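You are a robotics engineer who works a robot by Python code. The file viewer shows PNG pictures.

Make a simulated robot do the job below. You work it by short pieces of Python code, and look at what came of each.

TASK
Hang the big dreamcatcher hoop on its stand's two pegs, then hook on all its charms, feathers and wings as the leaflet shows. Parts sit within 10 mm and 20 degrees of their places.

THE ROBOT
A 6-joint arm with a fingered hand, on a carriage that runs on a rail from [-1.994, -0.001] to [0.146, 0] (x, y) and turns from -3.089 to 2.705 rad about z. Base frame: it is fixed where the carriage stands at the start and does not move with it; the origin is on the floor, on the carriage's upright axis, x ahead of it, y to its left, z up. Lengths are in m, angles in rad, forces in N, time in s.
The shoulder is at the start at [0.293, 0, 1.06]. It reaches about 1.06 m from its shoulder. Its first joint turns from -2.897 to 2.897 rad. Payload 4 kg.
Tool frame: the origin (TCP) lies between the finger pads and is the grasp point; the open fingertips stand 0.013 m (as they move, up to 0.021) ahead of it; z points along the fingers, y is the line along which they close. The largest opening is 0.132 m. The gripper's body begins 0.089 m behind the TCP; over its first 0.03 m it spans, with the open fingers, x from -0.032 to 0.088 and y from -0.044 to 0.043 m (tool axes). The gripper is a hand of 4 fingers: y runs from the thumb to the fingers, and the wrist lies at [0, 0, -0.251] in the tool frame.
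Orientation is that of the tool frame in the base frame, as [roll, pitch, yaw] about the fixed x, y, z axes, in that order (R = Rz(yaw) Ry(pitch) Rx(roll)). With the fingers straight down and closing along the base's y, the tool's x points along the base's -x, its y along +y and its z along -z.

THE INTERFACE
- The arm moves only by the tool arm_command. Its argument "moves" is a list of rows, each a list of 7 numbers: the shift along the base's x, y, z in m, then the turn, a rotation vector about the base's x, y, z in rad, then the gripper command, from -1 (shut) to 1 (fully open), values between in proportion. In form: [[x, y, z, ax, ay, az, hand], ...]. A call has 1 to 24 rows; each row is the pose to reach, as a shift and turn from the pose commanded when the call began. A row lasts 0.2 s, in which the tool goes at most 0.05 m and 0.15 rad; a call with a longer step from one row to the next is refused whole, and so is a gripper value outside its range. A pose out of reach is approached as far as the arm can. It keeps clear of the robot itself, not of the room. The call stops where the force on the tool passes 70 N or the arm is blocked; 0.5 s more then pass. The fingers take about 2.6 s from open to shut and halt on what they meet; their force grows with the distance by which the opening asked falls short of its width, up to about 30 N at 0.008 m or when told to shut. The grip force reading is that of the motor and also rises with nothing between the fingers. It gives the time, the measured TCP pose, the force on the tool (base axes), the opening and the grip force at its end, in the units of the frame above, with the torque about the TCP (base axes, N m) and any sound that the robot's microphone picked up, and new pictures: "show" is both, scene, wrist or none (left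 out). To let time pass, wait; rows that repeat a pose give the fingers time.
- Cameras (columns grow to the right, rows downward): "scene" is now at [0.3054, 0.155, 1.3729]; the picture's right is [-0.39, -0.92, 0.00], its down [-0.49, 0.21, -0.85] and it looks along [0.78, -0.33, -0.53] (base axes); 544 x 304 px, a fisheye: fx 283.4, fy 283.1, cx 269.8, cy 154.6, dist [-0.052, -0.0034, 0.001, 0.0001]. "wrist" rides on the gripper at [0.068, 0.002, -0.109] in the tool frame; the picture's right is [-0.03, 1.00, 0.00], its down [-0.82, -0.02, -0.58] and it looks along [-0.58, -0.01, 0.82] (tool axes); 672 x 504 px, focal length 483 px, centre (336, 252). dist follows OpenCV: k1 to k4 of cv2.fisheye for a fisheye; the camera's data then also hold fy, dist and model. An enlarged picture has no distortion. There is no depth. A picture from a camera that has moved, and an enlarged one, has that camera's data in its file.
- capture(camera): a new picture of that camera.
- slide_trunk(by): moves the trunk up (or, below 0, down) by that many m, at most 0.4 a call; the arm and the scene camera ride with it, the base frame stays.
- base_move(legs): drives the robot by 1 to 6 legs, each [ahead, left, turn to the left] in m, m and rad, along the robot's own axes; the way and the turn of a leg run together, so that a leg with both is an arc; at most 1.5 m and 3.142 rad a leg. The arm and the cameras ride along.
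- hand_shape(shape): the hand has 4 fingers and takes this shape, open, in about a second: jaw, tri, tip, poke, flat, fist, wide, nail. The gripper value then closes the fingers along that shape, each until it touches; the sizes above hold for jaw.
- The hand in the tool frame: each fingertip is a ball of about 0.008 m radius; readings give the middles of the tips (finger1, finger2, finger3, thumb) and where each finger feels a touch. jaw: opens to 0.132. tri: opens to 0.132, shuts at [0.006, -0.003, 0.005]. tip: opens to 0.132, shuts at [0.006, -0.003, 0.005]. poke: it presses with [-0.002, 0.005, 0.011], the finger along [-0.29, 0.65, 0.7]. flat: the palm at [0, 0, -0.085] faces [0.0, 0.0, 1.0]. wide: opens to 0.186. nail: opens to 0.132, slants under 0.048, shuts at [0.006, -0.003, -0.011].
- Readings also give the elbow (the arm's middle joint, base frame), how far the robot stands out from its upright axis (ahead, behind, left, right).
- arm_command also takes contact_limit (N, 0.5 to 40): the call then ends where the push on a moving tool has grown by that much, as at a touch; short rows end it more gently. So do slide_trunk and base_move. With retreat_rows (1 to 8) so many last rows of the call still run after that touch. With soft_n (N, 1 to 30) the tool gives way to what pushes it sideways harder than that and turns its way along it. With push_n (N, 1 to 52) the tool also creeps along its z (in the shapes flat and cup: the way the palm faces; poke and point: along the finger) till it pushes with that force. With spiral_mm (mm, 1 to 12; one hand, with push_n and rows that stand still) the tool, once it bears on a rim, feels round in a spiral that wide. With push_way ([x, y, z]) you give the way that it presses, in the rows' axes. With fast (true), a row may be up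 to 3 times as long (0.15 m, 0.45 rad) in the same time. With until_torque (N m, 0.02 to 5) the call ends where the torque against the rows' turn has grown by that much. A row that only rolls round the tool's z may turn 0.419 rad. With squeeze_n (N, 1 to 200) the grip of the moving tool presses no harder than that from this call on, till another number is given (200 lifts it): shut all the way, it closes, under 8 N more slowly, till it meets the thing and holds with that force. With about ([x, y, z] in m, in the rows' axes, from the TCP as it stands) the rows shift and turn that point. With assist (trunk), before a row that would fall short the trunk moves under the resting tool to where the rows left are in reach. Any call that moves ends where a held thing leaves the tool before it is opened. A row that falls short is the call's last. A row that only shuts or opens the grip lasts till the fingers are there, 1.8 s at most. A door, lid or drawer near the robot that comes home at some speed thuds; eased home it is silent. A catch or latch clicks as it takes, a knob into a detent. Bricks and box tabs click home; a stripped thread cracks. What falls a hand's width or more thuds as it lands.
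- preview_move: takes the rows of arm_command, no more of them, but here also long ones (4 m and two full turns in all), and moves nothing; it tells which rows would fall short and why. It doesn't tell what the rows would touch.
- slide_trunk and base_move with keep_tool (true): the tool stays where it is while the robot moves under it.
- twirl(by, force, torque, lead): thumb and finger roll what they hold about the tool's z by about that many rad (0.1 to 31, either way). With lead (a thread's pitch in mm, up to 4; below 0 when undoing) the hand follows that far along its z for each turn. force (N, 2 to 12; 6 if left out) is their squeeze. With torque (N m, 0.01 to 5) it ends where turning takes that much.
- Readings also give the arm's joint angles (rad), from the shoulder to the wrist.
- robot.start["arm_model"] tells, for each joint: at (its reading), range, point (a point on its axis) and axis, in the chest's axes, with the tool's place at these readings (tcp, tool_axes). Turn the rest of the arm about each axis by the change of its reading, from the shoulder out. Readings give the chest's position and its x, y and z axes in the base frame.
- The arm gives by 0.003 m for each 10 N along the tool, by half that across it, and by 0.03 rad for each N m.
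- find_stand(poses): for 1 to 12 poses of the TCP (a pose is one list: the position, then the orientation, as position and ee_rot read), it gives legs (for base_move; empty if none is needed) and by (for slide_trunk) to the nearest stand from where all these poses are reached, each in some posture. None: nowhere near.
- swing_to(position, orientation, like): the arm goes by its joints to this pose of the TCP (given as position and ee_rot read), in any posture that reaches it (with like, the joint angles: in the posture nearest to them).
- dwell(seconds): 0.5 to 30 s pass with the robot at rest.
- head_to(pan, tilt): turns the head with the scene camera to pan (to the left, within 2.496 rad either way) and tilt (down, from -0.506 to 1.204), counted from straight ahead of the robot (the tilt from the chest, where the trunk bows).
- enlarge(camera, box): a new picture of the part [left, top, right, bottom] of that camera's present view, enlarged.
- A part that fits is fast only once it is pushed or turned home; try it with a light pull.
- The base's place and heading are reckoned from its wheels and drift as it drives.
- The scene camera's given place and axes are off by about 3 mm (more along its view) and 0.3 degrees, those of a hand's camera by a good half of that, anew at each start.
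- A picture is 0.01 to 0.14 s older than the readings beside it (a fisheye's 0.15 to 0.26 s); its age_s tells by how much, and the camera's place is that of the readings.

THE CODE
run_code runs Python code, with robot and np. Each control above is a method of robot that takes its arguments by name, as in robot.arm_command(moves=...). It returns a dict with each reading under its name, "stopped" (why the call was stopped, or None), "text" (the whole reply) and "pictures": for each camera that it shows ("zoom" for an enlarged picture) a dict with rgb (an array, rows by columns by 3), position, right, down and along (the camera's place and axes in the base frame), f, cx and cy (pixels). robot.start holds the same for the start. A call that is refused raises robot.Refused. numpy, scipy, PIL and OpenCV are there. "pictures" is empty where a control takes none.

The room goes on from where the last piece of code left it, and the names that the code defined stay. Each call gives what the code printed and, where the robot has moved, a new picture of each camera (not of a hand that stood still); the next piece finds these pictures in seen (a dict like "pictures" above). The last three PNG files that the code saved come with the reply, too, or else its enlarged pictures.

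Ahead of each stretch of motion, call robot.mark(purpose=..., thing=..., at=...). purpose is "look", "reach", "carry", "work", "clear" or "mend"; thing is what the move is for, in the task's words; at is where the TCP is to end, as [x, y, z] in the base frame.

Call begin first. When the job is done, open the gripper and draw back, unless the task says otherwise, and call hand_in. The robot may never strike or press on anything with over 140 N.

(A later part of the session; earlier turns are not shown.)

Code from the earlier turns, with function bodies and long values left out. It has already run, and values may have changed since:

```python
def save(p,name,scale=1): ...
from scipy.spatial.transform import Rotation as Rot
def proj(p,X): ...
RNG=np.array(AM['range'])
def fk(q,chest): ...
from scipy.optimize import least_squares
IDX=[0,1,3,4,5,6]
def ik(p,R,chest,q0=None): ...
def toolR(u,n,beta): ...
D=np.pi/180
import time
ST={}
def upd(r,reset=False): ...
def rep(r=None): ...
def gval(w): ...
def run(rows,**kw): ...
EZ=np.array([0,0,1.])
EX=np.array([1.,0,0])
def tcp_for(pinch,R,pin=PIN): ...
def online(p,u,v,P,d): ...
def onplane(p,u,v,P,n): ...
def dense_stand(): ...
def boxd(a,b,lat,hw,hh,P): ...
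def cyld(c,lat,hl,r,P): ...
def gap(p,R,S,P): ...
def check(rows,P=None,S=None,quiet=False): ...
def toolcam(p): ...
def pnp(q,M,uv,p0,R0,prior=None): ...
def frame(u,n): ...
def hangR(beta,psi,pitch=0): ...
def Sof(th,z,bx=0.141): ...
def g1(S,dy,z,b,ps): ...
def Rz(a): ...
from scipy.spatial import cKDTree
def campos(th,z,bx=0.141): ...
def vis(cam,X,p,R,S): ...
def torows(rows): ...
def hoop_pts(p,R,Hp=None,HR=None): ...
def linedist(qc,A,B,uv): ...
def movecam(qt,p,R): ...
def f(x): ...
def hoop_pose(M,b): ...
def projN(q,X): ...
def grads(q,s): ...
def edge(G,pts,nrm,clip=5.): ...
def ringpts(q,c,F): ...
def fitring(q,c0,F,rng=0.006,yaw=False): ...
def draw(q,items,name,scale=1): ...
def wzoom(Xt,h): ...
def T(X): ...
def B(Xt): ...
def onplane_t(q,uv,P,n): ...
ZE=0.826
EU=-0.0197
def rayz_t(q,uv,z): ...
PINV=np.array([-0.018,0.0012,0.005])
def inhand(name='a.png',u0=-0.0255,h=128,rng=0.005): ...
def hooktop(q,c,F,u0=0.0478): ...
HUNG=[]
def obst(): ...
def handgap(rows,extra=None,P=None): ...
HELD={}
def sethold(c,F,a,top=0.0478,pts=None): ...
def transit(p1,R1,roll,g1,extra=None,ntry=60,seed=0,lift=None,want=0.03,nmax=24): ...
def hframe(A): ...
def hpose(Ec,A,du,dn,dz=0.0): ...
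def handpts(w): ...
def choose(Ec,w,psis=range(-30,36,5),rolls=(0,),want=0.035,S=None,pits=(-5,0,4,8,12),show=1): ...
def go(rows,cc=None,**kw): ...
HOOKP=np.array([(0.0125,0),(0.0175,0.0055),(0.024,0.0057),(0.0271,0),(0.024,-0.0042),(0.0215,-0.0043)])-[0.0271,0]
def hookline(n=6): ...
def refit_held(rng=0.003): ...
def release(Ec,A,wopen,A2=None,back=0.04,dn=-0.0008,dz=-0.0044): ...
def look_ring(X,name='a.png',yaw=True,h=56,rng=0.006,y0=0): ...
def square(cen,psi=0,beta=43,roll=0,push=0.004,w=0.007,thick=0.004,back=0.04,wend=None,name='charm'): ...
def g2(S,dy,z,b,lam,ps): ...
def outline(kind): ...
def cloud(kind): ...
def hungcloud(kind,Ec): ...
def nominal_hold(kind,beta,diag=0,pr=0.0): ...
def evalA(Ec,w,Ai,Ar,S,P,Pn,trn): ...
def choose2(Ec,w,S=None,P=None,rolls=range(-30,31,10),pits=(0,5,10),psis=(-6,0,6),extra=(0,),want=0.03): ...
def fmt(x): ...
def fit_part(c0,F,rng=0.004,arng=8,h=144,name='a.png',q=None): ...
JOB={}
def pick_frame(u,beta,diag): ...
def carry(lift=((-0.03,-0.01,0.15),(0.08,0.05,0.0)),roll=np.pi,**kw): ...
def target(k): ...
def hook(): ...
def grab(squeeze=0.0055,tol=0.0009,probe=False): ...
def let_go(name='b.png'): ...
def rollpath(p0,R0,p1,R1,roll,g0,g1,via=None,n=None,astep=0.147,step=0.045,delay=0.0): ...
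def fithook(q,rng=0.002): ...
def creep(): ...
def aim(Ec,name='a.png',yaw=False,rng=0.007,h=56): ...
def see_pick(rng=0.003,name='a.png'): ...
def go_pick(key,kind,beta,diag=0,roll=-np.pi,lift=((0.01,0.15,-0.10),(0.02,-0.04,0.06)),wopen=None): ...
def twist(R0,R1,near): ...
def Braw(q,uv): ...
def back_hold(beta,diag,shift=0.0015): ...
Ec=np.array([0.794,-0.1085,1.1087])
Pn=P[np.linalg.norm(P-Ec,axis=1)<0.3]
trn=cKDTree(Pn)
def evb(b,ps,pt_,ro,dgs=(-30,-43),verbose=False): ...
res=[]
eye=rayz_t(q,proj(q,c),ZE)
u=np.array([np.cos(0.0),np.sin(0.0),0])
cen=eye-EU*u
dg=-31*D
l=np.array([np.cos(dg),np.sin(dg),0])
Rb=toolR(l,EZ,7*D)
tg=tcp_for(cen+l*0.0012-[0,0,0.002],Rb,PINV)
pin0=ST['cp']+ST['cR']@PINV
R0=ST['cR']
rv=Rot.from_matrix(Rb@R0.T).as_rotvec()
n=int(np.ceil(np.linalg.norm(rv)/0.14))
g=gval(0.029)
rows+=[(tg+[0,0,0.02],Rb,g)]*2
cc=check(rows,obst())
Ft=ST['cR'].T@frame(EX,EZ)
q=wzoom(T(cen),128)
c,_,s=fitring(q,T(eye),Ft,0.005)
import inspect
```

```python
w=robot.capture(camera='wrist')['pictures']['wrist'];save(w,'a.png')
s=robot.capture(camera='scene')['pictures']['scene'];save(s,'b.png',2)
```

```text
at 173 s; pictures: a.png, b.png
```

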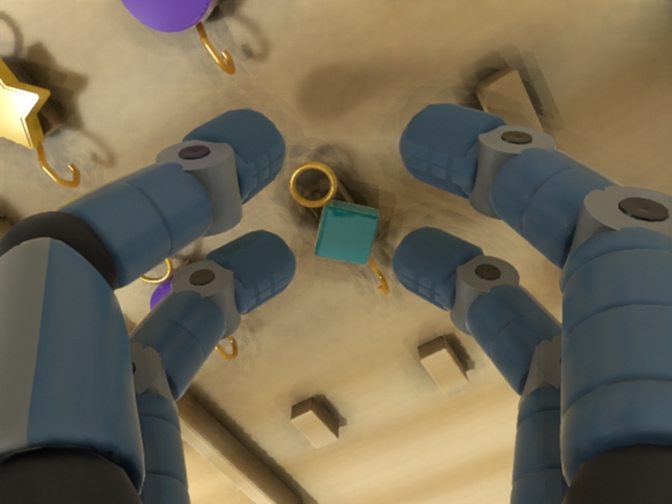

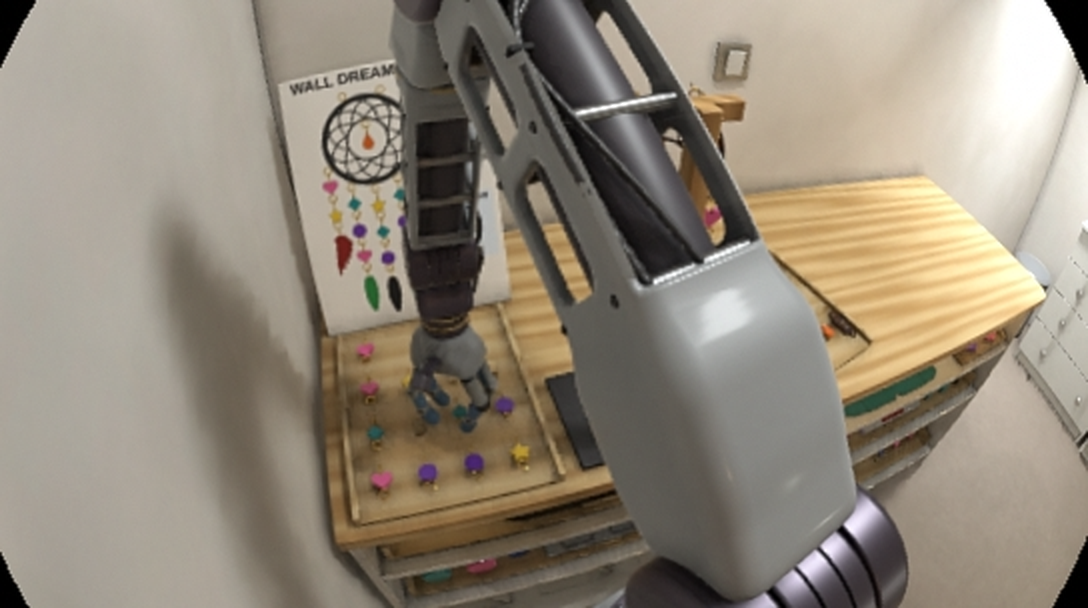

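```python
tg=tg+np.array([0.0005,0.0005,0]);cen=cen+np.array([0.0005,0.0005,0])
robot.mark(purpose='mend',thing='diamond charm',at=list(map(float,tg)))
r=run([(tg+[0,0,d],Rb,g) for d in (0.012,0.005,0.001,0,0)]);rep();print(r.get('touch'))
time.sleep(0.4)
F=ST['cR'].T@frame(EX,-EZ)
q,c,x,F2,s,sh=fit_part(T(cen+EX*EU-[0,0,0.002]),F,0.003,8,name='a.png')
eye=rayz_t(q,proj(q,c),ZE-0.001);u=ST['cR']@F2[:,1];print(eye,u,x,s,sh,'cen',eye-EU*u,'vs',cen,B(c))
```

```text
t 174.4 stop None p [0.8036, 0.1829, 0.8309] F [-0.4, 0.3, -0.2] w 0.0273 gf 0.1 
  q [0.028, 0.84, 0.0, 2.04, 0.232, 0.36, -1.019] chest [0.3649, 0.0595, 1.1795] elbow [0.6983, 0.137, 1.4372] base [0.1413, -0.0028, 0.257]
None
[0.8005 0.1765 0.825 ] [1.     0.0056 0.    ] [ 0.323 -3.746] 0.9682986011654793 0.7178107861971712 cen [0.8202 0.1766 0.825 ] vs [0.8198 0.1763 0.826 ] [0.8004 0.1766 0.8253]
at 174 s; pictures: scene, wrist, a.png
```

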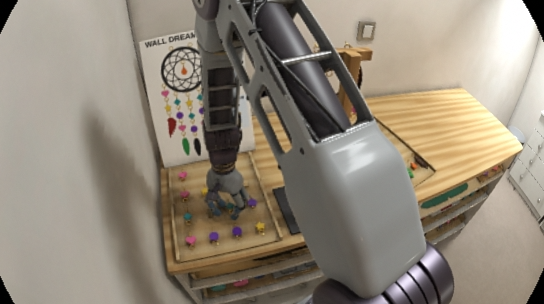

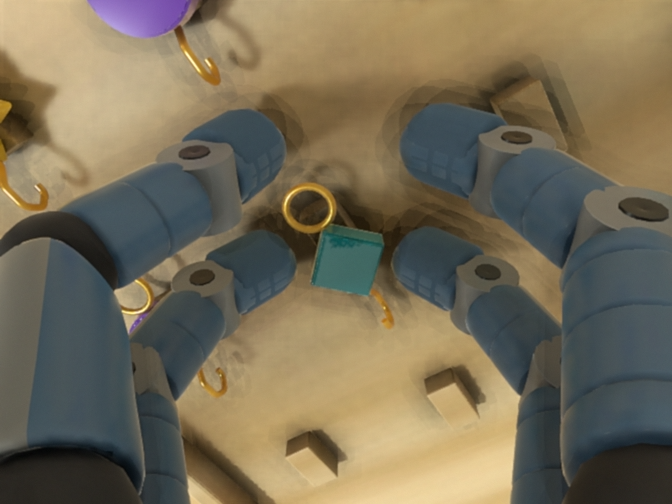

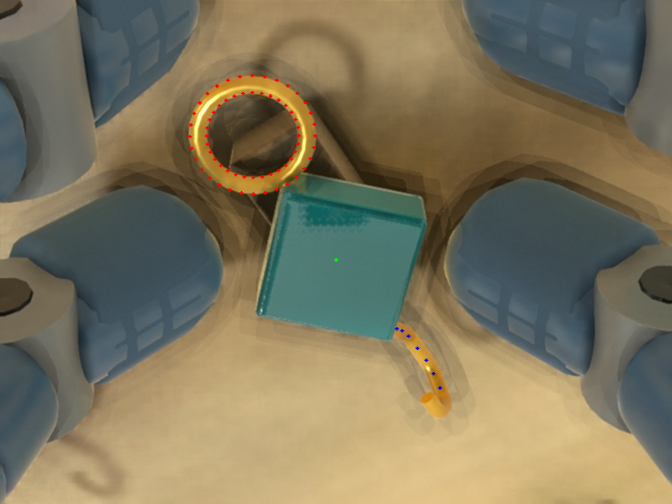

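```python
w=0.0177
r=run([(tg,Rb,gval(w+0.005))]+[(tg,Rb,gval(w-0.005))]*3,squeeze_n=5);print('touch',r.get('touch'),r['fingertips'],r['width'],r['gripper_force'])
t=r.get('touch')
F=ST['cR'].T@frame(u,-EZ);c0=T(eye)
q,c,x,F2,s,sh=fit_part(c0,F,0.005,15,name='a.png');print(F.T@(c-c0),x,s,sh)
```

```text
touch [None, [-0.018, 0.0089, 0.005], [-0.0189, -0.0087, 0.0048], None] [[0.0178, 0.0095, 0.0027], [-0.0177, 0.0149, 0.0051], [-0.0184, -0.0153, 0.0049], [0.0183, -0.011, 0.0032]] 0.0148 5.0
[-0.0039  0.0009  0.0022] [ 7.619  -5.5242] 0.693561257844487 0.7174794182220529
at 176 s; pictures: scene, wrist, a.png
```

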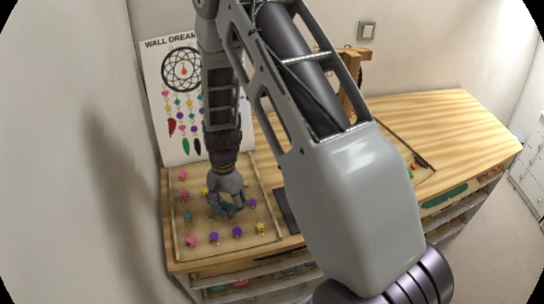

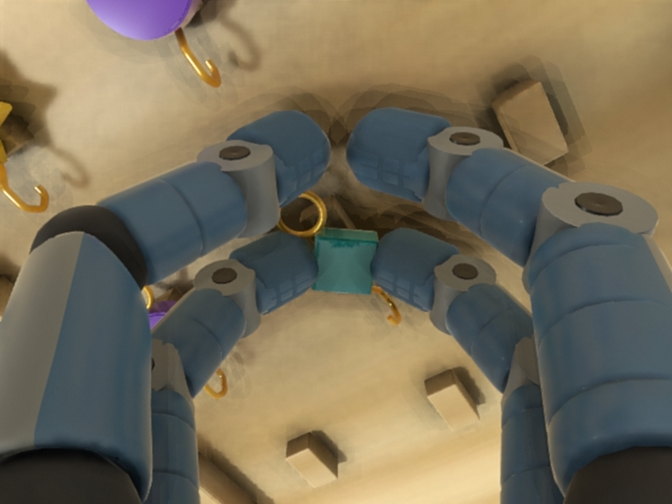

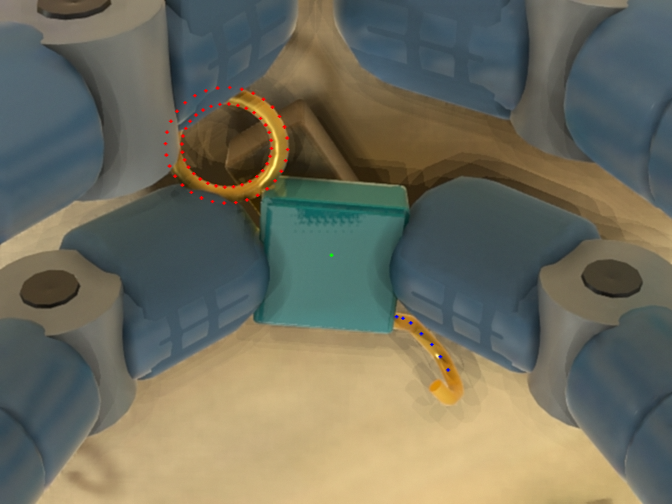

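```python
robot.mark(purpose='carry',thing='diamond charm',at=[0.77,-0.12,1.09])
r=run([(tg+[0,0,d],Rb,ST['g']) for d in (0.004,0.012,0.025,0.04)]);rep();print(r.get('touch'))
time.sleep(0.3)
q,c,x,F3,s,sh=fit_part(c,F2,0.003,8,name='a.png');print(c,x,s,sh,F3)
save(wzoom(PINV,72),'b.png')
```

```text
t 177.7 stop None p [0.8039, 0.1835, 0.8713] F [0.5, -0.2, 0.4] w 0.0148 gf 4.8 
  q [0.026, 0.75, 0.0, 2.059, 0.195, 0.428, -0.979] chest [0.3649, 0.0595, 1.1795] elbow [0.674, 0.1288, 1.4627] base [0.1413, -0.0028, 0.257]
[None, [-0.0177, 0.0092, 0.0055], [-0.0194, -0.0089, 0.0043], None]
[-0.0032 -0.0114  0.0077] [0.1048 0.4498] 0.6518975435140426 0.6998918291180622 [[ 0.612  -0.7709 -0.1766]
 [ 0.7736  0.6299 -0.0688]
 [ 0.1643 -0.0945  0.9819]]
at 178 s; pictures: scene, wrist, a.png, b.png
```

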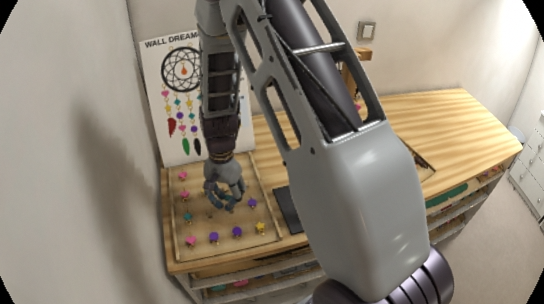

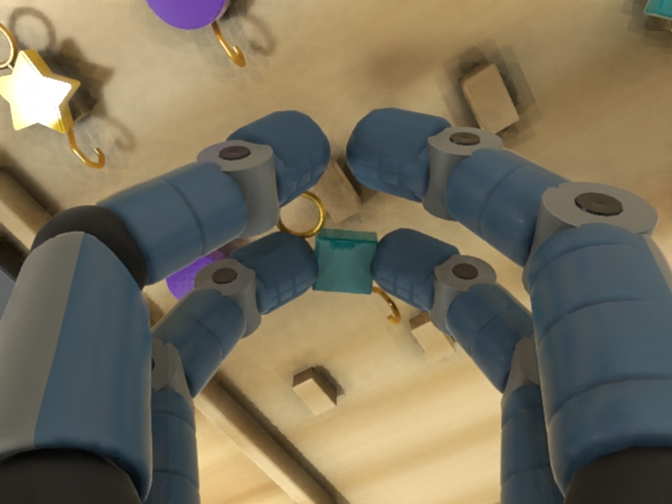

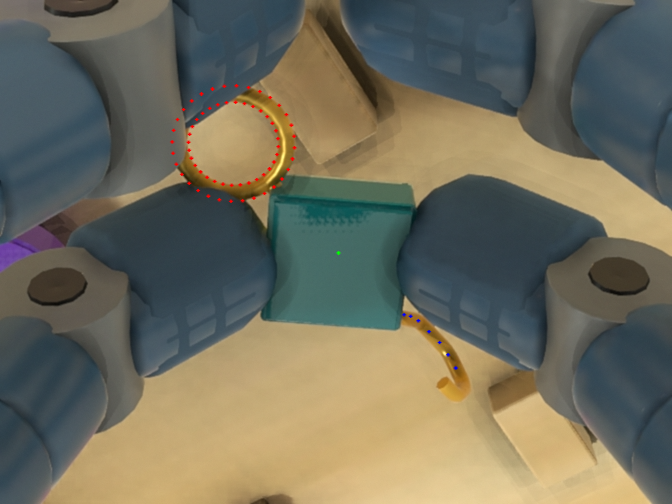

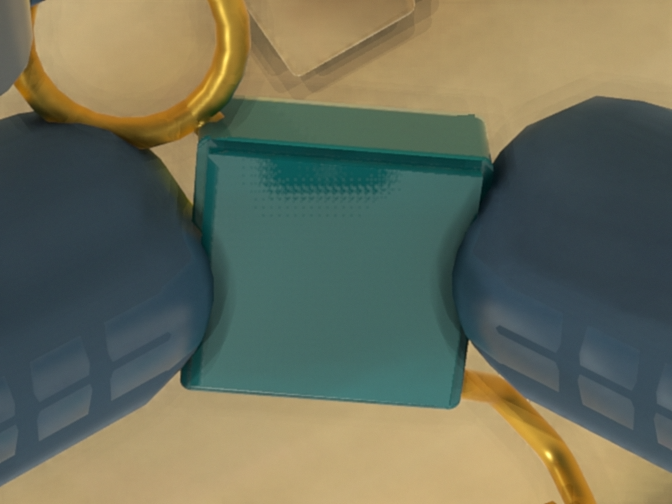

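```python
qb=wzoom(PINV,72)
apx=c+F3[:,1]*0.0468
qh=wzoom(apx-F3[:,1]*0.005,56);save(qh,'c.png')
HELD.update(F=F3,apex=apx)
draw(qh,[(projN(qh,hookline(4))[0],(0,0,255))],'c.png')
qa=wzoom(c,56);draw(qa,[(ringpts(qa,c,F3)[0][::2],(255,0,0))],'a.png')
```

```text
at 178 s; pictures: c.png, a.png
```

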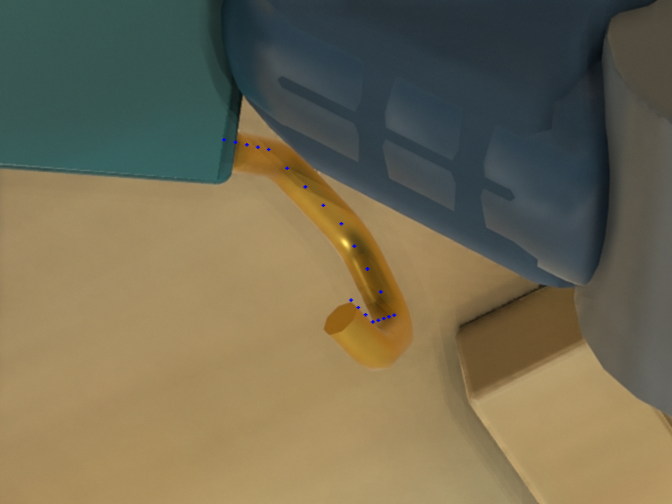

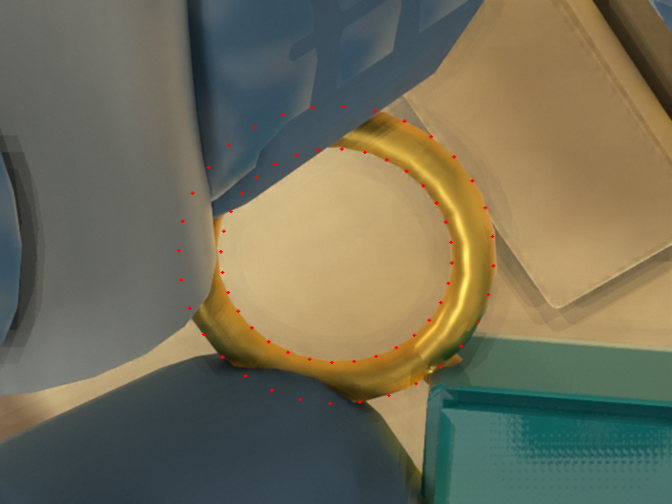

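```python
cr=proj(qa,c)
def model(x):
    cen_=x[:3]*1e-3;F=F3@Rot.from_rotvec(x[3:6]*D).as_matrix();a,h=x[6]*1e-3,x[7]*1e-3;k=x[8]
    W=lambda P:cen_+np.array(P)@F.T
    e=[(projN(qb,W([[0,-a,-h],[a,0,-h],[0,a,-h],[-a,0,-h],[0,-a,h],[a,0,h]]))[0]-[[201,140],[491,161],[461,409],[182,389],[218,98],[484,115]]).ravel()/3]
    e.append((projN(qa,W([[0,-0.0197,0]]))[0]-cr).ravel()/2)
    H=np.c_[np.zeros(6),0.0271+HOOKP[:,0],HOOKP[:,1]*k]
    e.append((projN(qh,W(H[[1,2,4,5]]))[0]-[[278,158],[357,240],[378,348],[341,319]]).ravel()/7)
    e.append([(x[6]-12.4)/0.3,(x[7]-4)/1,(k-1.1)/0.1,(x[2]-5)/1.5])
    return np.concatenate(e)
x0=np.r_[(c+F3[:,1]*0.0197)*1e3,0,0,0,12.3,4,1.1];s_=least_squares(model,x0);print(s_.x,s_.fun.round(1))
F4=F3@Rot.from_rotvec(s_.x[3:6]*D).as_matrix();cen4=s_.x[:3]*1e-3;print(F4,'nominal\n',F)
HELD.update(F=F4,apex=cen4+F4[:,1]*0.0271,kind='diamond',w=0.0177);print(HELD['apex'],apx)
HELD['cloud']=HELD['apex']+cloud('diamond')[::2]@F4.T;HELD['pts']=np.c_[HELD['cloud'][::3],np.full(len(HELD['cloud'][::3]),0.002)]
draw(qh,[(projN(qh,hookline(4))[0],(0,0,255))],'c.png')
```

```text
[-18.2917   1.1205   5.2942  -3.2067   4.2499  -0.2819  12.4905   3.461    1.0964] [ 0.3  0.1 -0.5  0.5 -0.3  0.6  1.8  0.4 -3.  -0.3  0.1  1.   0.6 -0.8  0.8  0.   0.2 -0.6 -0.5 -0.1  0.5 -0.4  0.3 -0.5 -0.   0.2]
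[[ 0.6288 -0.758  -0.1733]
 [ 0.7721  0.635   0.024 ]
 [ 0.0919 -0.1489  0.9846]] nominal
 [[ 0.516  -0.8479 -0.1219]
 [ 0.8543  0.5199  0.    ]
 [ 0.0634 -0.1041  0.9925]]
[-0.0388  0.0183  0.0013] [-0.0392  0.0181  0.0033]
at 178 s; pictures: c.png
```

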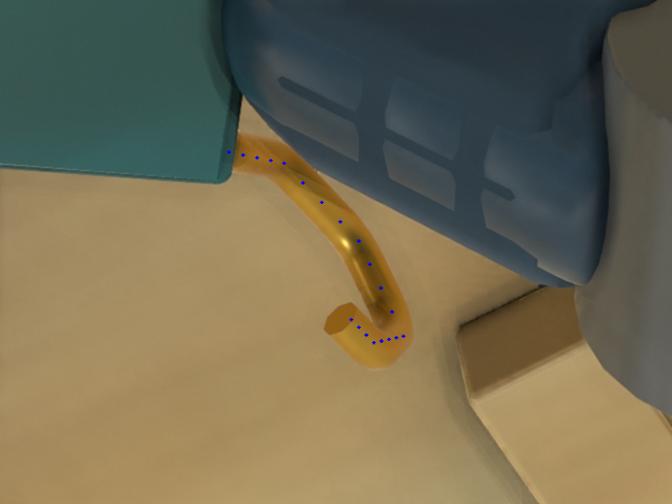

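```python
Ec=np.array([0.794,-0.1086,1.1087]);JOB['Ec']=Ec
P=obst();Pn=P[np.linalg.norm(P-Ec,axis=1)<0.25];trn=cKDTree(Pn)
def seqb(A,A2=None):
    A2=A if A2 is None else A2
    return ((hpose(Ec,A,-0.012,0.0),0.012),(hpose(Ec,A,-0.012,0.009),0.012),(hpose(Ec,A,0.003,0.009),0.012),(hpose(Ec,A,0.001,-0.001),0.012),(hpose(Ec,A2,0,0,-0.0044),0.023))
def evb2(ps,pt_,ro,verbose=False):
    A=np.array([ps,pt_,ro])*D;o=[]
    for j,(pose,ww) in enumerate(seqb(A)):
        H=handpts(ww);X=pose[0]+H[:,:3]@pose[1].T;d,ii=trn.query(X);d=d-H[:,3];post=Pn[ii][:,0]<0.76;o.append((d[~post].min(),d[post].min() if post.any() else 1))
        if verbose: k=np.where(~post)[0][d[~post].argmin()];print(j,np.round(o[-1],4),H[k,:3].round(3),(Pn[ii[k]]-Ec).round(3))
    return np.array(o).min(0)
res=[(ps,pt_,ro,*evb2(ps,pt_,ro)) for ps in range(10,50,5) for pt_ in range(-10,35,5) for ro in range(-45,20,5)]
res=np.array(res)
for ps in range(10,50,5):
    rr=res[res[:,0]==ps];sc=np.minimum(rr[:,3],0.004)+np.minimum(rr[:,4]-0.012,0)*0.5-2e-5*(np.abs(rr[:,1])+np.abs(rr[:,2]))
    print(rr[np.argsort(-sc)[:3]])
print(evb2(32,16,-25,True))
```

```text
[[ 10.      20.     -25.       0.0017   0.0041]
 [ 10.      25.     -30.      -0.0004   0.0085]
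 [ 10.      30.     -30.       0.0011   0.0055]]
[[ 15.      30.     -30.       0.0031   0.0117]
 [ 15.      25.     -30.       0.0016   0.0124]
 [ 15.      25.     -25.       0.0022   0.0086]]
[[ 20.      30.     -30.       0.0044   0.0176]
 [ 20.      25.     -30.       0.0032   0.0148]
 [ 20.      20.     -25.       0.0037   0.0101]]
[[ 25.      25.     -30.       0.0042   0.0181]
 [ 25.      30.     -30.       0.0042   0.0196]
 [ 25.      20.     -25.       0.0036   0.0123]]
[[ 30.      25.     -30.       0.0041   0.0191]
 [ 30.      20.     -30.       0.0039   0.0178]
 [ 30.      30.     -30.       0.0044   0.0217]]
[[ 35.      25.     -30.       0.0041   0.021 ]
 [ 35.      20.     -30.       0.0038   0.0207]
 [ 35.      30.     -30.       0.0043   0.0225]]
[[ 40.      25.     -30.       0.004    0.0235]
 [ 40.      20.     -30.       0.0038   0.0242]
 [ 40.      25.     -35.       0.004    0.0274]]
[[ 45.      25.     -30.       0.004    0.0266]
 [ 45.      20.     -25.       0.0036   0.0252]
 [ 45.      25.     -35.       0.0039   0.0303]]
0 [0.0141 0.0237] [-0.018  0.023 -0.008] [-0.002 -0.001 -0.007]
1 [0.012  0.0254] [ 0.018  0.023 -0.008] [ 0.     0.037 -0.062]
2 [0.003  0.0184] [-0.018  0.023 -0.008] [-0.002  0.005 -0.006]
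3 [0.0039 0.0182] [-0.018  0.018 -0.001] [-0.002 -0.001 -0.007]
4 [0.0089 0.0149] [-0.018  0.024 -0.001] [-0.002  0.005 -0.006]
[0.003  0.0149]
at 178 s; pictures: none, as the robot has not moved
```

```python
def resyaw(A):
    Fh,_=hframe(np.array(A)*D);u=Fh[:,1];ax=np.cross(u,EZ);Rs=Rot.from_rotvec(ax/np.linalg.norm(ax)*np.arccos(u[2])).as_matrix();n=Rs@Fh[:,2];return np.arctan2(n[1],n[0])/D
for A_ in [(20,22,-27),(15,28,-30),(32,16,-25),(20,25,-30)]: print(A_,resyaw(A_),evb2(*A_))
def ikc(p,R,S,th,q0):
    Rt=Rz(th);q,e=ik(Rt.T@(p-S),Rt.T@R,np.zeros(3),q0);return q,e
print(ikc(ST['cp'],ST['cR'],ST['S'],0.257,ST['q']),ST['q'])
A=np.array([20,24,-29])*D;p1,R1=hpose(Ec,A,-0.012,-0.02);print(p1,R1,p1-0.251*R1[:,2])
for bx in (0.141,0.10,0.06,0.02,-0.02):
    S=ST['S']+[bx-0.141,0,0];sols=[]
    for q0 in ([-1,0.9,0,2.2,1.5,1.5,0],[-1,0.9,0,2.2,-1.5,-1.5,0],[-1,0.9,0,2.2,1.5,-1.5,0],[-1,0.9,0,2.2,-1.5,1.5,0],[-1,0.9,0,2.2,0,-1.5,2],[-1,0.9,0,2.2,0,-1.5,-2]):
        q,e=ikc(p1,R1,S,0.257,q0)
        if e<0.002 and not any(np.abs(q-s).max()<0.05 for s in sols): sols.append(q)
    print(bx,gap(p1,R1,S,P),sols)
```

```text
(20, 22, -27) 14.656280333532242 [0.0037 0.0114]
(15, 28, -30) 7.355813581197592 [0.0025 0.0127]
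(32, 16, -25) 28.430807924008658 [0.003  0.0149]
(20, 25, -30) 13.200918218188855 [0.0032 0.0148]
(array([ 0.0293,  0.7491,  0.    ,  2.0585,  0.2046,  0.43  , -0.992 ]), np.float64(9.795731854496448e-10)) [ 0.026  0.75   0.     2.059  0.195  0.428 -0.979]
[ 0.7933 -0.1267  1.0585] [[ 0.1587 -0.3849  0.9092]
 [ 0.2519  0.9062  0.3396]
 [-0.9546  0.1752  0.2408]] [ 0.5651 -0.2119  0.9981]
0.141 [0.1386 0.131  0.1339 0.0478 1.8674 0.3829] [array([1.1935, 1.0031, 0.    , 2.3556, 1.7891, 1.8675, 1.534 ]), array([ 1.1937,  1.0031,  0.    ,  2.3555, -1.3525, -1.8673, -1.6075])]
0.1 [0.1396 0.129  0.1292 0.0478 1.8639 0.4058] [array([1.1024, 0.9977, 0.    , 2.2897, 1.901 , 1.864 , 1.6103]), array([ 1.1026,  0.9977,  0.    ,  2.2896, -1.2407, -1.8639, -1.5313])]
0.06 [0.1441 0.1321 0.1297 0.0478 1.8446 0.4308] [array([1.0257, 0.9975, 0.    , 2.2166, 1.998 , 1.8447, 1.6845]), array([ 1.0259,  0.9975,  0.    ,  2.2165, -1.1437, -1.8445, -1.4571])]
0.02 [0.155  0.1424 0.1347 0.0478 1.8123 0.4578] [array([0.9595, 1.0029, 0.    , 2.1353, 2.0823, 1.8124, 1.7555]), array([ 0.9596,  1.003 ,  0.    ,  2.1352, -1.0593, -1.8123, -1.3861])]
-0.02 [0.1678 0.1527 0.1436 0.0478 1.7698 0.4867] [array([0.9022, 1.0144, 0.    , 2.0461, 2.1542, 1.7698, 1.8222]), array([ 0.9024,  1.0144,  0.    ,  2.046 , -0.9875, -1.7697, -1.3194])]
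at 178 s; pictures: none, as the robot has not moved
```

```python
TH=0.257
def fkc(q,S=None,th=None):
    S=ST['S'] if S is None else S;Rt=Rz(TH if th is None else th);p,R,pts=fk(q,np.zeros(3));return S+Rt@p,Rt@R,S+pts@Rt.T
def jpath(qa,qb,v,g0,g1,astep=0.143,step=0.044,N=60):
    ctl=np.array([qa]+list(v)+[qb]);s=np.linspace(0,1,N)
    def bez(s):
        s=(0.2*s+0.8*(3*s*s-2*s**3))[:,None,None];c=ctl[None]
        while c.shape[1]>1: c=c[:,:-1]+(c[:,1:]-c[:,:-1])*s
        return c[:,0]
    Q=bez(s);PR=[fkc(q)[:2] for q in Q];Pp=np.array([a for a,b in PR]);Rs=Rot.from_matrix([b for a,b in PR])
    dp=np.linalg.norm(np.diff(Pp,axis=0),axis=1)/step;da=(Rs[1:]*Rs[:-1].inv()).magnitude()/astep
    cum=np.r_[0,np.cumsum(np.maximum(dp,da))];n=int(np.ceil(cum[-1]));ss=np.interp(cum[-1]*np.arange(1,n+1)/n,cum,s);Q=bez(ss)
    return [(*fkc(q)[:2],g0+(g1-g0)*x) for q,x in zip(Q,ss)],Q,cum[-1]
def jtransit(p1,R1,qguess,g1,extra=None,v0=None,ntry=150,seed=0,want=0.03,zmin=0.86,sig=0.15):
    rs=np.random.RandomState(seed);qa,e=ikc(ST['cp'],ST['cR'],ST['S'],TH,ST['q']);qb,e2=ikc(p1,R1,ST['S'],TH,qguess);assert max(e,e2)<0.001,(e,e2)
    P=obst();P=P[(P[:,0]<1.2)&(P[:,1]<0.385)];Pa=P[(np.arange(len(P))%3==0)|(P[:,0]<0.76)];tr=cKDTree(obst())
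    def ev(v):
        vv=np.zeros((len(v),7));vv[:,IDX]=v;rows,Q,L=jpath(qa,qb,[qa+(qb-qa)*(i+1)/(len(v)+1)+vv[i] for i in range(len(v))],ST['g'],g1);n=len(rows)
        c=check(rows,Pa,quiet=True);h=[];zz=[]
        for p,R,g in rows:
            H=handpts((g+1)/2*0.132);H=H if extra is None else np.r_[H,extra];X=p+H[:,:3]@R.T;h.append((tr.query(X)[0]-H[:,3]).min());zz.append((X[:,2]-H[:,3]).min())
        h=np.array(h);zz=np.array(zz);lim=np.minimum(0.025,np.minimum(h[0]+0.004*np.arange(n),h[-1]+0.003*np.arange(n)[::-1]))
        zl=np.minimum(zmin,np.minimum(zz[0]+0.008*np.arange(n),zz[-1]+0.008*np.arange(n)[::-1]))
        jm=np.minimum(Q[:,IDX]-RNG[IDX,0],RNG[IDX,1]-Q[:,IDX]).min()
        s=min(c[:,:4].min(),want,c[-1,:4].min())+min(0,(h-lim).min())*2+min(0,(zz-zl).min())*2+min(0,jm-0.05)*0.5-0.001*L-0.002*np.abs(v).sum()
        return s,rows,c,h,Q,zz,jm
    v=np.zeros((2,6)) if v0 is None else np.array(v0,float);best=(ev(v),v)
    for i in range(ntry):
        v=best[1]+rs.randn(*best[1].shape)*sig*(1-0.8*i/ntry)*(rs.rand(*best[1].shape)<0.5);e=ev(v)
        if e[0]>best[0][0]: best=(e,v)
    s,rows,c,h,Q,zz,jm=best[0];print(len(rows),'rows score %.4f'%s,'arm',c[:,:4].min(0),'hand mid %.3f ends %.3f %.3f z %.3f joint margin %.2f'%(h[2:-2].min(),h[0],h[-1],zz.min(),jm),best[1].round(2).tolist())
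    return rows,c,h,Q,best[1]
A=np.array([19,25,-29])*D;p1,R1=hpose(Ec,A,-0.014,-0.03);t0=time.time()
rows,cc,hh,Q,v=jtransit(p1,R1,[1.19,1,0,2.35,1.79,1.87,1.53],ST['g'],HELD['pts'],v0=[[0,-0.2,0.4,0,0,0],[0,0,0.3,0,0,0]],ntry=300);print(time.time()-t0)
for r_,q_,h_ in zip(rows,Q,hh): print(r_[0].round(3),r_[1][:,2].round(2),q_.round(2),'%.3f'%h_)
```

```text
35 rows score -0.1131 arm [ 0.0724  0.0753 -0.0167 -0.0163] hand mid -0.011 ends 0.134 0.006 z 0.871 joint margin 0.05 [[-0.16, -0.62, 0.35, -0.42, 0.24, 0.18], [-0.15, -0.07, 0.4, -0.33, -0.46, 0.01]]
28.963828563690186
[0.781 0.172 0.889] [-0.16  0.07 -0.98] [ 0.05  0.7   0.    2.1   0.22  0.5  -0.9 ] 0.134
[0.757 0.162 0.904] [-0.22  0.08 -0.97] [ 0.08  0.66  0.    2.14  0.23  0.56 -0.8 ] 0.120
[0.733 0.153 0.917] [-0.28  0.1  -0.96] [ 0.1   0.63  0.    2.18  0.25  0.61 -0.71] 0.111
[0.71  0.146 0.928] [-0.33  0.12 -0.94] [ 0.13  0.6   0.    2.21  0.27  0.66 -0.62] 0.102
[0.688 0.14  0.938] [-0.38  0.15 -0.91] [ 0.15  0.58  0.    2.25  0.29  0.71 -0.54] 0.097
[0.667 0.136 0.946] [-0.42  0.18 -0.89] [ 0.18  0.56  0.    2.28  0.31  0.75 -0.45] 0.098
[0.648 0.133 0.953] [-0.46  0.22 -0.86] [ 0.21  0.55  0.    2.31  0.34  0.79 -0.37] 0.103
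[0.63  0.132 0.96 ] [-0.49  0.26 -0.83] [ 0.24  0.54  0.    2.34  0.37  0.83 -0.29] 0.104
[0.615 0.132 0.966] [-0.52  0.3  -0.8 ] [ 0.27  0.54  0.    2.36  0.4   0.86 -0.21] 0.103
[0.601 0.133 0.971] [-0.54  0.35 -0.76] [ 0.3   0.54  0.    2.38  0.44  0.89 -0.14] 0.106
[0.589 0.136 0.976] [-0.56  0.4  -0.73] [ 0.33  0.55  0.    2.4   0.47  0.92 -0.06] 0.104
[0.579 0.139 0.981] [-0.57  0.45 -0.69] [0.36 0.56 0.   2.42 0.51 0.95 0.01] 0.104
[0.571 0.142 0.986] [-0.57  0.51 -0.65] [0.39 0.57 0.   2.44 0.55 0.98 0.08] 0.105
[0.565 0.146 0.99 ] [-0.56  0.57 -0.61] [0.42 0.58 0.   2.46 0.59 1.   0.15] 0.108
[0.562 0.151 0.994] [-0.54  0.62 -0.57] [0.45 0.6  0.   2.47 0.63 1.03 0.22] 0.112
[0.561 0.155 0.998] [-0.52  0.68 -0.52] [0.48 0.61 0.   2.48 0.68 1.06 0.28] 0.113
[0.562 0.159 1.002] [-0.48  0.73 -0.48] [0.52 0.63 0.   2.49 0.72 1.08 0.35] 0.112
[0.566 0.162 1.006] [-0.44  0.78 -0.44] [0.55 0.65 0.   2.5  0.77 1.11 0.42] 0.111
[0.571 0.165 1.009] [-0.39  0.83 -0.4 ] [0.58 0.67 0.   2.51 0.82 1.14 0.48] 0.110
[0.579 0.167 1.012] [-0.33  0.87 -0.36] [0.62 0.7  0.   2.51 0.87 1.16 0.54] 0.109
[0.589 0.167 1.015] [-0.26  0.91 -0.32] [0.65 0.72 0.   2.51 0.92 1.19 0.61] 0.100
[0.601 0.165 1.017] [-0.19  0.94 -0.28] [0.69 0.74 0.   2.51 0.97 1.22 0.67] 0.090
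[0.615 0.162 1.019] [-0.11  0.97 -0.24] [0.73 0.77 0.   2.51 1.02 1.26 0.73] 0.081
[0.63  0.156 1.021] [-0.02  0.98 -0.2 ] [0.76 0.79 0.   2.51 1.08 1.29 0.8 ] 0.071
[0.647 0.148 1.023] [ 0.07  0.98 -0.16] [0.8  0.82 0.   2.51 1.13 1.33 0.86] 0.060
[0.664 0.137 1.024] [ 0.17  0.98 -0.13] [0.84 0.84 0.   2.5  1.19 1.37 0.92] 0.050
[0.683 0.122 1.026] [ 0.27  0.96 -0.09] [0.88 0.86 0.   2.49 1.25 1.41 0.99] 0.035
[0.702 0.104 1.027] [ 0.37  0.93 -0.05] [0.92 0.89 0.   2.48 1.31 1.46 1.05] 0.018
[0.72  0.082 1.029] [ 0.47  0.88 -0.02] [0.96 0.91 0.   2.47 1.37 1.5  1.11] 0.001
[0.738 0.056 1.031] [0.57 0.82 0.02] [1.   0.93 0.   2.46 1.44 1.56 1.18] -0.006
[0.754 0.027 1.033] [0.66 0.75 0.06] [1.04 0.95 0.   2.44 1.5  1.61 1.24] -0.008
[ 0.768 -0.008  1.037] [0.75 0.66 0.1 ] [1.08 0.97 0.   2.43 1.57 1.68 1.31] -0.011
[ 0.778 -0.046  1.042] [0.82 0.55 0.15] [1.12 0.99 0.   2.41 1.64 1.74 1.37] -0.008
[ 0.784 -0.087  1.049] [0.88 0.44 0.2 ] [1.17 1.01 0.   2.38 1.71 1.81 1.44] -0.004
[ 0.785 -0.13   1.057] [0.91 0.32 0.26] [1.21 1.02 0.   2.36 1.78 1.89 1.51] 0.006
at 178 s; pictures: none, as the robot has not moved
```

```python
P=obst()
print(Sof(0.257,1.1795),ST['S'])
for zc in (1.22,1.26,1.30):
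    S=Sof(0.257,zc);o=[]
    for pose,ww in seqb(np.array([19,25,-29])*D):
        q,e=ikc(*pose,S,0.257,[1,1,0,2.2,1.9,1.8,1.6]);o.append(q)
    print(zc,S,np.array(o).max(0),e)
    for W_ in ([0.55,-0.06,1.12],[0.52,-0.06,1.15],[0.58,-0.06,1.10]):
        R_=toolR(EX,EZ,0);print('   pass',W_,gap(np.array(W_)-[0,0,0.25],R_,S,P))
for bx in (0.06,0.02):
    S=ST['S']+[bx-0.141,0,0]
    for W_ in ([0.55,-0.06,1.12],[0.52,-0.06,1.15],[0.58,-0.06,1.10]):
        R_=toolR(EX,EZ,0);print(bx,'   pass',W_,gap(np.array(W_)-[0,0,0.25],R_,S,P))
```

```text
[0.3662 0.0592 1.1795] [0.3649 0.0595 1.1795]
1.22 [0.3353 0.0511 1.22  ] [1.0569 1.1183 0.     2.2851 1.9699 1.9251 1.5479] 1.1124804752665724e-10
   pass [0.55, -0.06, 1.12] [0.1339 0.1465 0.0486 0.1031 0.3424 0.261 ]
   pass [0.52, -0.06, 1.15] [0.1671 0.1851 0.0883 0.1331 0.3399 0.2262]
   pass [0.58, -0.06, 1.1] [0.1158 0.1267 0.0196 0.0731 0.3047 0.2937]
1.26 [0.2979 0.0412 1.26  ] [0.9648 1.2148 0.     2.1691 2.0661 1.9361 1.5786] 6.387028033773895e-08
   pass [0.55, -0.06, 1.12] [0.1447 0.1476 0.0456 0.1031 0.339  0.305 ]
   pass [0.52, -0.06, 1.15] [0.1742 0.1806 0.0806 0.1331 0.361  0.2671]
   pass [0.58, -0.06, 1.1] [0.1283 0.1299 0.0201 0.0731 0.2897 0.3391]
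1.3 [0.2523 0.0292 1.3   ] [0.8663 1.3075 0.     2.0248 2.1784 1.9259 1.6377] 9.353481637049147e-11
   pass [0.55, -0.06, 1.12] [0.1628 0.1587 0.0535 0.1031 0.2889 0.3585]
   pass [0.52, -0.06, 1.15] [0.1917 0.1891 0.0843 0.1331 0.3252 0.319 ]
   pass [0.58, -0.06, 1.1] [0.1453 0.1406 0.0309 0.0731 0.2333 0.3935]
0.06    pass [0.55, -0.06, 1.12] [0.1996 0.1994 0.0953 0.1031 0.0784 0.2974]
0.06    pass [0.52, -0.06, 1.15] [0.2394 0.2453 0.1314 0.1331 0.0503 0.2661]
0.06    pass [0.58, -0.06, 1.1] [0.1737 0.1715 0.0668 0.0731 0.0621 0.3287]
0.02    pass [0.55, -0.06, 1.12] [0.2255 0.2211 0.1081 0.1031 0.012  0.3337]
0.02    pass [0.52, -0.06, 1.15] [0.2668 0.266  0.1381 0.1331 0.0343 0.3022]
0.02    pass [0.58, -0.06, 1.1] [0.1971 0.1922 0.0781 0.0731 0.0292 0.3652]
at 178 s; pictures: none, as the robot has not moved
```

```python
r=robot.slide_trunk(by=0.12);upd(r,True);rep();print(r.get('touch'),r['chest axes'])
A=np.array([19,25,-29])*D;p1,R1=hpose(Ec,A,-0.014,-0.035)
print(ikc(ST['cp'],ST['cR'],ST['S'],TH,ST['q']),ikc(p1,R1,ST['S'],TH,[0.9,1.3,0,2,2.1,1.9,1.6]))
```

```text
t 179.7 stop None p [0.8056, 0.1836, 0.9906] F [0.0, -0.1, 0.3] w 0.0147 gf 4.9 
  q [0.023, 0.895, 0.0, 1.667, 0.131, 0.672, -0.899] chest [0.2523, 0.0292, 1.2997] elbow [0.6005, 0.1129, 1.5331] base [0.1414, -0.0028, 0.257]
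[None, [-0.0173, 0.0092, 0.0051], [-0.0187, -0.0086, 0.0046], None] [[0.9669, 0.2552, 0.0001], [-0.2552, 0.9669, 0.0], [-0.0001, 0.0, 1.0]]
(array([ 0.0203,  0.8987,  0.    ,  1.6617,  0.1295,  0.6756, -0.8967]), np.float64(9.554545139942286e-10)) (array([0.9372, 1.3136, 0.    , 2.0274, 2.0656, 1.9313, 1.5708]), np.float64(1.1744028748983834e-10))
at 180 s; pictures: scene, wrist
```

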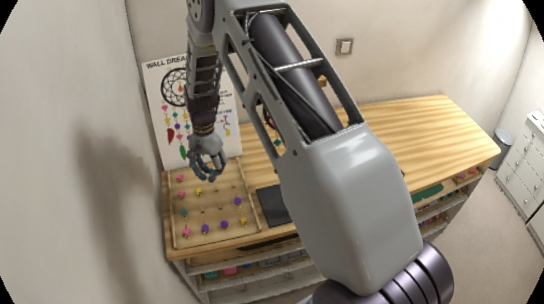

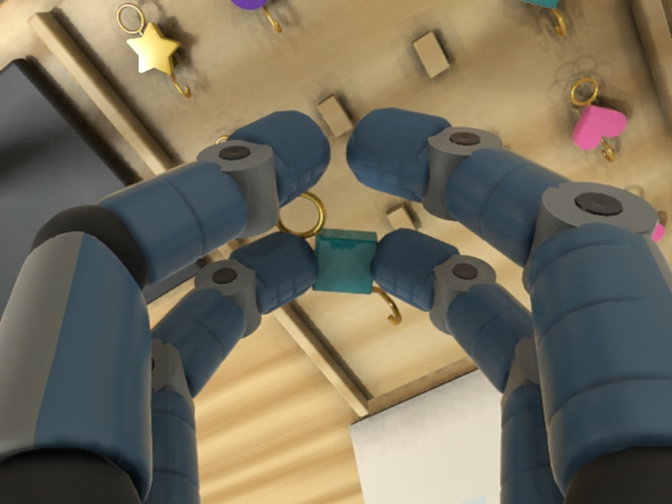

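```python
for dn in (-0.06,-0.045,-0.035,-0.02,-0.01,0):
  for du in (-0.014,-0.024):
    p_,R_=hpose(Ec,A,du,dn);H=np.r_[handpts(0.012),HELD['pts']];X=p_+H[:,:3]@R_.T;P=obst();d,ii=cKDTree(P).query(X);d-=H[:,3];k=d.argmin();print(dn,du,'%.4f'%d[k],H[k,:3].round(3),P[ii[k]].round(3))
p1,R1=hpose(Ec,A,-0.018,-0.035)
qa,_=ikc(ST['cp'],ST['cR'],ST['S'],TH,ST['q']);qb,_=ikc(p1,R1,ST['S'],TH,[0.9,1.3,0,2,2.1,1.9,1.6])
ctl=np.array([[0.15,0.7,0,2.4,0.5,0.4,-0.3],[1.1,0.9,0,2.5,1.0,0.6,0.4],[1.45,1.3,0,2.3,1.6,1.5,1.2]]);v0=np.array([(ctl[i]-(qa+(qb-qa)*(i+1)/4))[IDX] for i in range(3)])
t0=time.time();rows,cc,hh,Q,v=jtransit(p1,R1,qb,ST['g'],HELD['pts'],v0=v0,ntry=450,sig=0.12);print(time.time()-t0)
for r_,q_,h_ in zip(rows,Q,hh): print(r_[0].round(3),r_[1][:,2].round(2),q_.round(2),'%.3f'%h_)
```

```text
-0.06 -0.014 0.0247 [-0.018 -0.014  0.005] [ 0.793 -0.149  1.089]
-0.06 -0.024 0.0262 [-0.018 -0.014  0.005] [ 0.793 -0.149  1.089]
-0.045 -0.014 0.0127 [-0.018 -0.014  0.005] [ 0.793 -0.149  1.089]
-0.045 -0.024 0.0158 [-0.027 -0.004  0.008] [ 0.793 -0.146  1.089]
-0.035 -0.014 0.0071 [-0.018 -0.014  0.005] [ 0.793 -0.146  1.089]
-0.035 -0.024 0.0110 [-0.027 -0.004  0.008] [ 0.793 -0.146  1.089]
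-0.02 -0.014 0.0083 [-0.027 -0.004  0.008] [ 0.793 -0.141  1.091]
-0.02 -0.024 0.0144 [-0.026  0.    -0.   ] [ 0.793 -0.143  1.089]
-0.01 -0.014 0.0085 [-0.037  0.017 -0.001] [ 0.792 -0.11   1.102]
-0.01 -0.024 0.0167 [-0.037  0.017 -0.001] [ 0.792 -0.11   1.102]
0 -0.014 0.0093 [-0.037  0.017 -0.001] [ 0.792 -0.11   1.102]
0 -0.024 0.0190 [-0.037  0.017 -0.001] [ 0.792 -0.11   1.102]
34 rows score -0.0113 arm [0.1361 0.1284 0.0304 0.0371] hand mid 0.022 ends 0.098 0.008 z 0.921 joint margin 0.08 [[0.0, 0.01, 0.72, -0.02, -0.02, 0.01], [0.03, -0.01, 0.9, -0.07, -0.03, -0.35], [0.96, -0.05, 0.22, -0.26, 0.09, -0.01]]
36.50264811515808
[0.767 0.171 0.975] [-0.2   0.06 -0.98] [ 0.04  0.91  0.    1.72  0.17  0.7  -0.85] 0.098
[0.727 0.159 0.963] [-0.29  0.08 -0.95] [ 0.06  0.92  0.    1.78  0.2   0.72 -0.8 ] 0.098
[0.687 0.149 0.955] [-0.37  0.1  -0.92] [ 0.08  0.93  0.    1.85  0.24  0.75 -0.75] 0.109
[0.648 0.141 0.951] [-0.45  0.12 -0.88] [ 0.1   0.93  0.    1.9   0.28  0.77 -0.7 ] 0.114
[0.611 0.135 0.95 ] [-0.52  0.16 -0.84] [ 0.12  0.94  0.    1.96  0.32  0.8  -0.65] 0.124
[0.575 0.131 0.952] [-0.59  0.2  -0.79] [ 0.15  0.95  0.    2.01  0.36  0.83 -0.61] 0.121
[0.543 0.129 0.956] [-0.64  0.24 -0.73] [ 0.17  0.96  0.    2.07  0.4   0.85 -0.56] 0.127
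[0.514 0.128 0.963] [-0.68  0.29 -0.67] [ 0.2   0.97  0.    2.12  0.44  0.88 -0.51] 0.140
[0.489 0.129 0.972] [-0.71  0.35 -0.61] [ 0.23  0.98  0.    2.16  0.48  0.91 -0.46] 0.150
[0.467 0.131 0.982] [-0.73  0.41 -0.55] [ 0.26  0.99  0.    2.2   0.53  0.94 -0.41] 0.161
[0.449 0.134 0.993] [-0.73  0.47 -0.49] [ 0.29  1.    0.    2.24  0.57  0.97 -0.36] 0.173
[0.435 0.138 1.005] [-0.72  0.54 -0.43] [ 0.33  1.01  0.    2.28  0.61  1.   -0.31] 0.186
[0.425 0.143 1.016] [-0.7   0.6  -0.38] [ 0.37  1.02  0.    2.31  0.65  1.03 -0.26] 0.195
[0.42  0.147 1.028] [-0.67  0.67 -0.32] [ 0.4   1.03  0.    2.34  0.7   1.07 -0.2 ] 0.200
[0.419 0.151 1.038] [-0.62  0.73 -0.27] [ 0.45  1.04  0.    2.36  0.74  1.1  -0.15] 0.204
[0.422 0.154 1.048] [-0.57  0.79 -0.23] [ 0.49  1.05  0.    2.38  0.78  1.13 -0.09] 0.201
[0.428 0.156 1.057] [-0.5   0.85 -0.18] [ 0.54  1.06  0.    2.39  0.83  1.17 -0.03] 0.192
[0.439 0.156 1.064] [-0.42  0.9  -0.15] [0.59 1.07 0.   2.4  0.87 1.2  0.03] 0.182
[0.452 0.153 1.07 ] [-0.33  0.94 -0.11] [0.64 1.08 0.   2.41 0.92 1.24 0.09] 0.170
[0.468 0.148 1.075] [-0.23  0.97 -0.08] [0.69 1.09 0.   2.41 0.96 1.28 0.15] 0.157
[0.486 0.14  1.079] [-0.12  0.99 -0.05] [0.74 1.1  0.   2.41 1.01 1.32 0.22] 0.143
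[0.506 0.128 1.081] [-0.02  1.   -0.03] [0.79 1.11 0.   2.4  1.06 1.35 0.29] 0.130
[0.527 0.112 1.082] [ 0.1   1.   -0.01] [0.85 1.12 0.   2.39 1.11 1.39 0.37] 0.117
[0.549 0.093 1.083] [0.21 0.98 0.01] [0.9  1.13 0.   2.38 1.16 1.44 0.44] 0.107
[0.571 0.07  1.082] [0.32 0.95 0.03] [0.95 1.14 0.   2.36 1.22 1.48 0.53] 0.099
[0.592 0.043 1.08 ] [0.43 0.9  0.05] [1.   1.15 0.   2.33 1.27 1.52 0.61] 0.090
[0.613 0.012 1.078] [0.54 0.84 0.07] [1.05 1.17 0.   2.3  1.34 1.56 0.7 ] 0.067
[ 0.633 -0.022  1.076] [0.63 0.77 0.09] [1.09 1.18 0.   2.27 1.4  1.61 0.8 ] 0.044
[ 0.652 -0.057  1.074] [0.72 0.69 0.11] [1.13 1.2  0.   2.23 1.48 1.66 0.91] 0.025
[ 0.67  -0.094  1.071] [0.79 0.6  0.14] [1.15 1.21 0.   2.19 1.56 1.71 1.02] 0.022
[ 0.69  -0.128  1.068] [0.85 0.51 0.17] [1.16 1.24 0.   2.15 1.66 1.76 1.15] 0.029
[ 0.715 -0.154  1.065] [0.89 0.42 0.2 ] [1.13 1.26 0.   2.1  1.78 1.82 1.29] 0.048
[ 0.749 -0.159  1.061] [0.91 0.35 0.24] [1.06 1.29 0.   2.05 1.93 1.88 1.45] 0.036
[ 0.783 -0.133  1.054] [0.91 0.32 0.26] [0.94 1.32 0.   2.02 2.07 1.93 1.58] 0.008
at 180 s; pictures: none, as the robot has not moved
```

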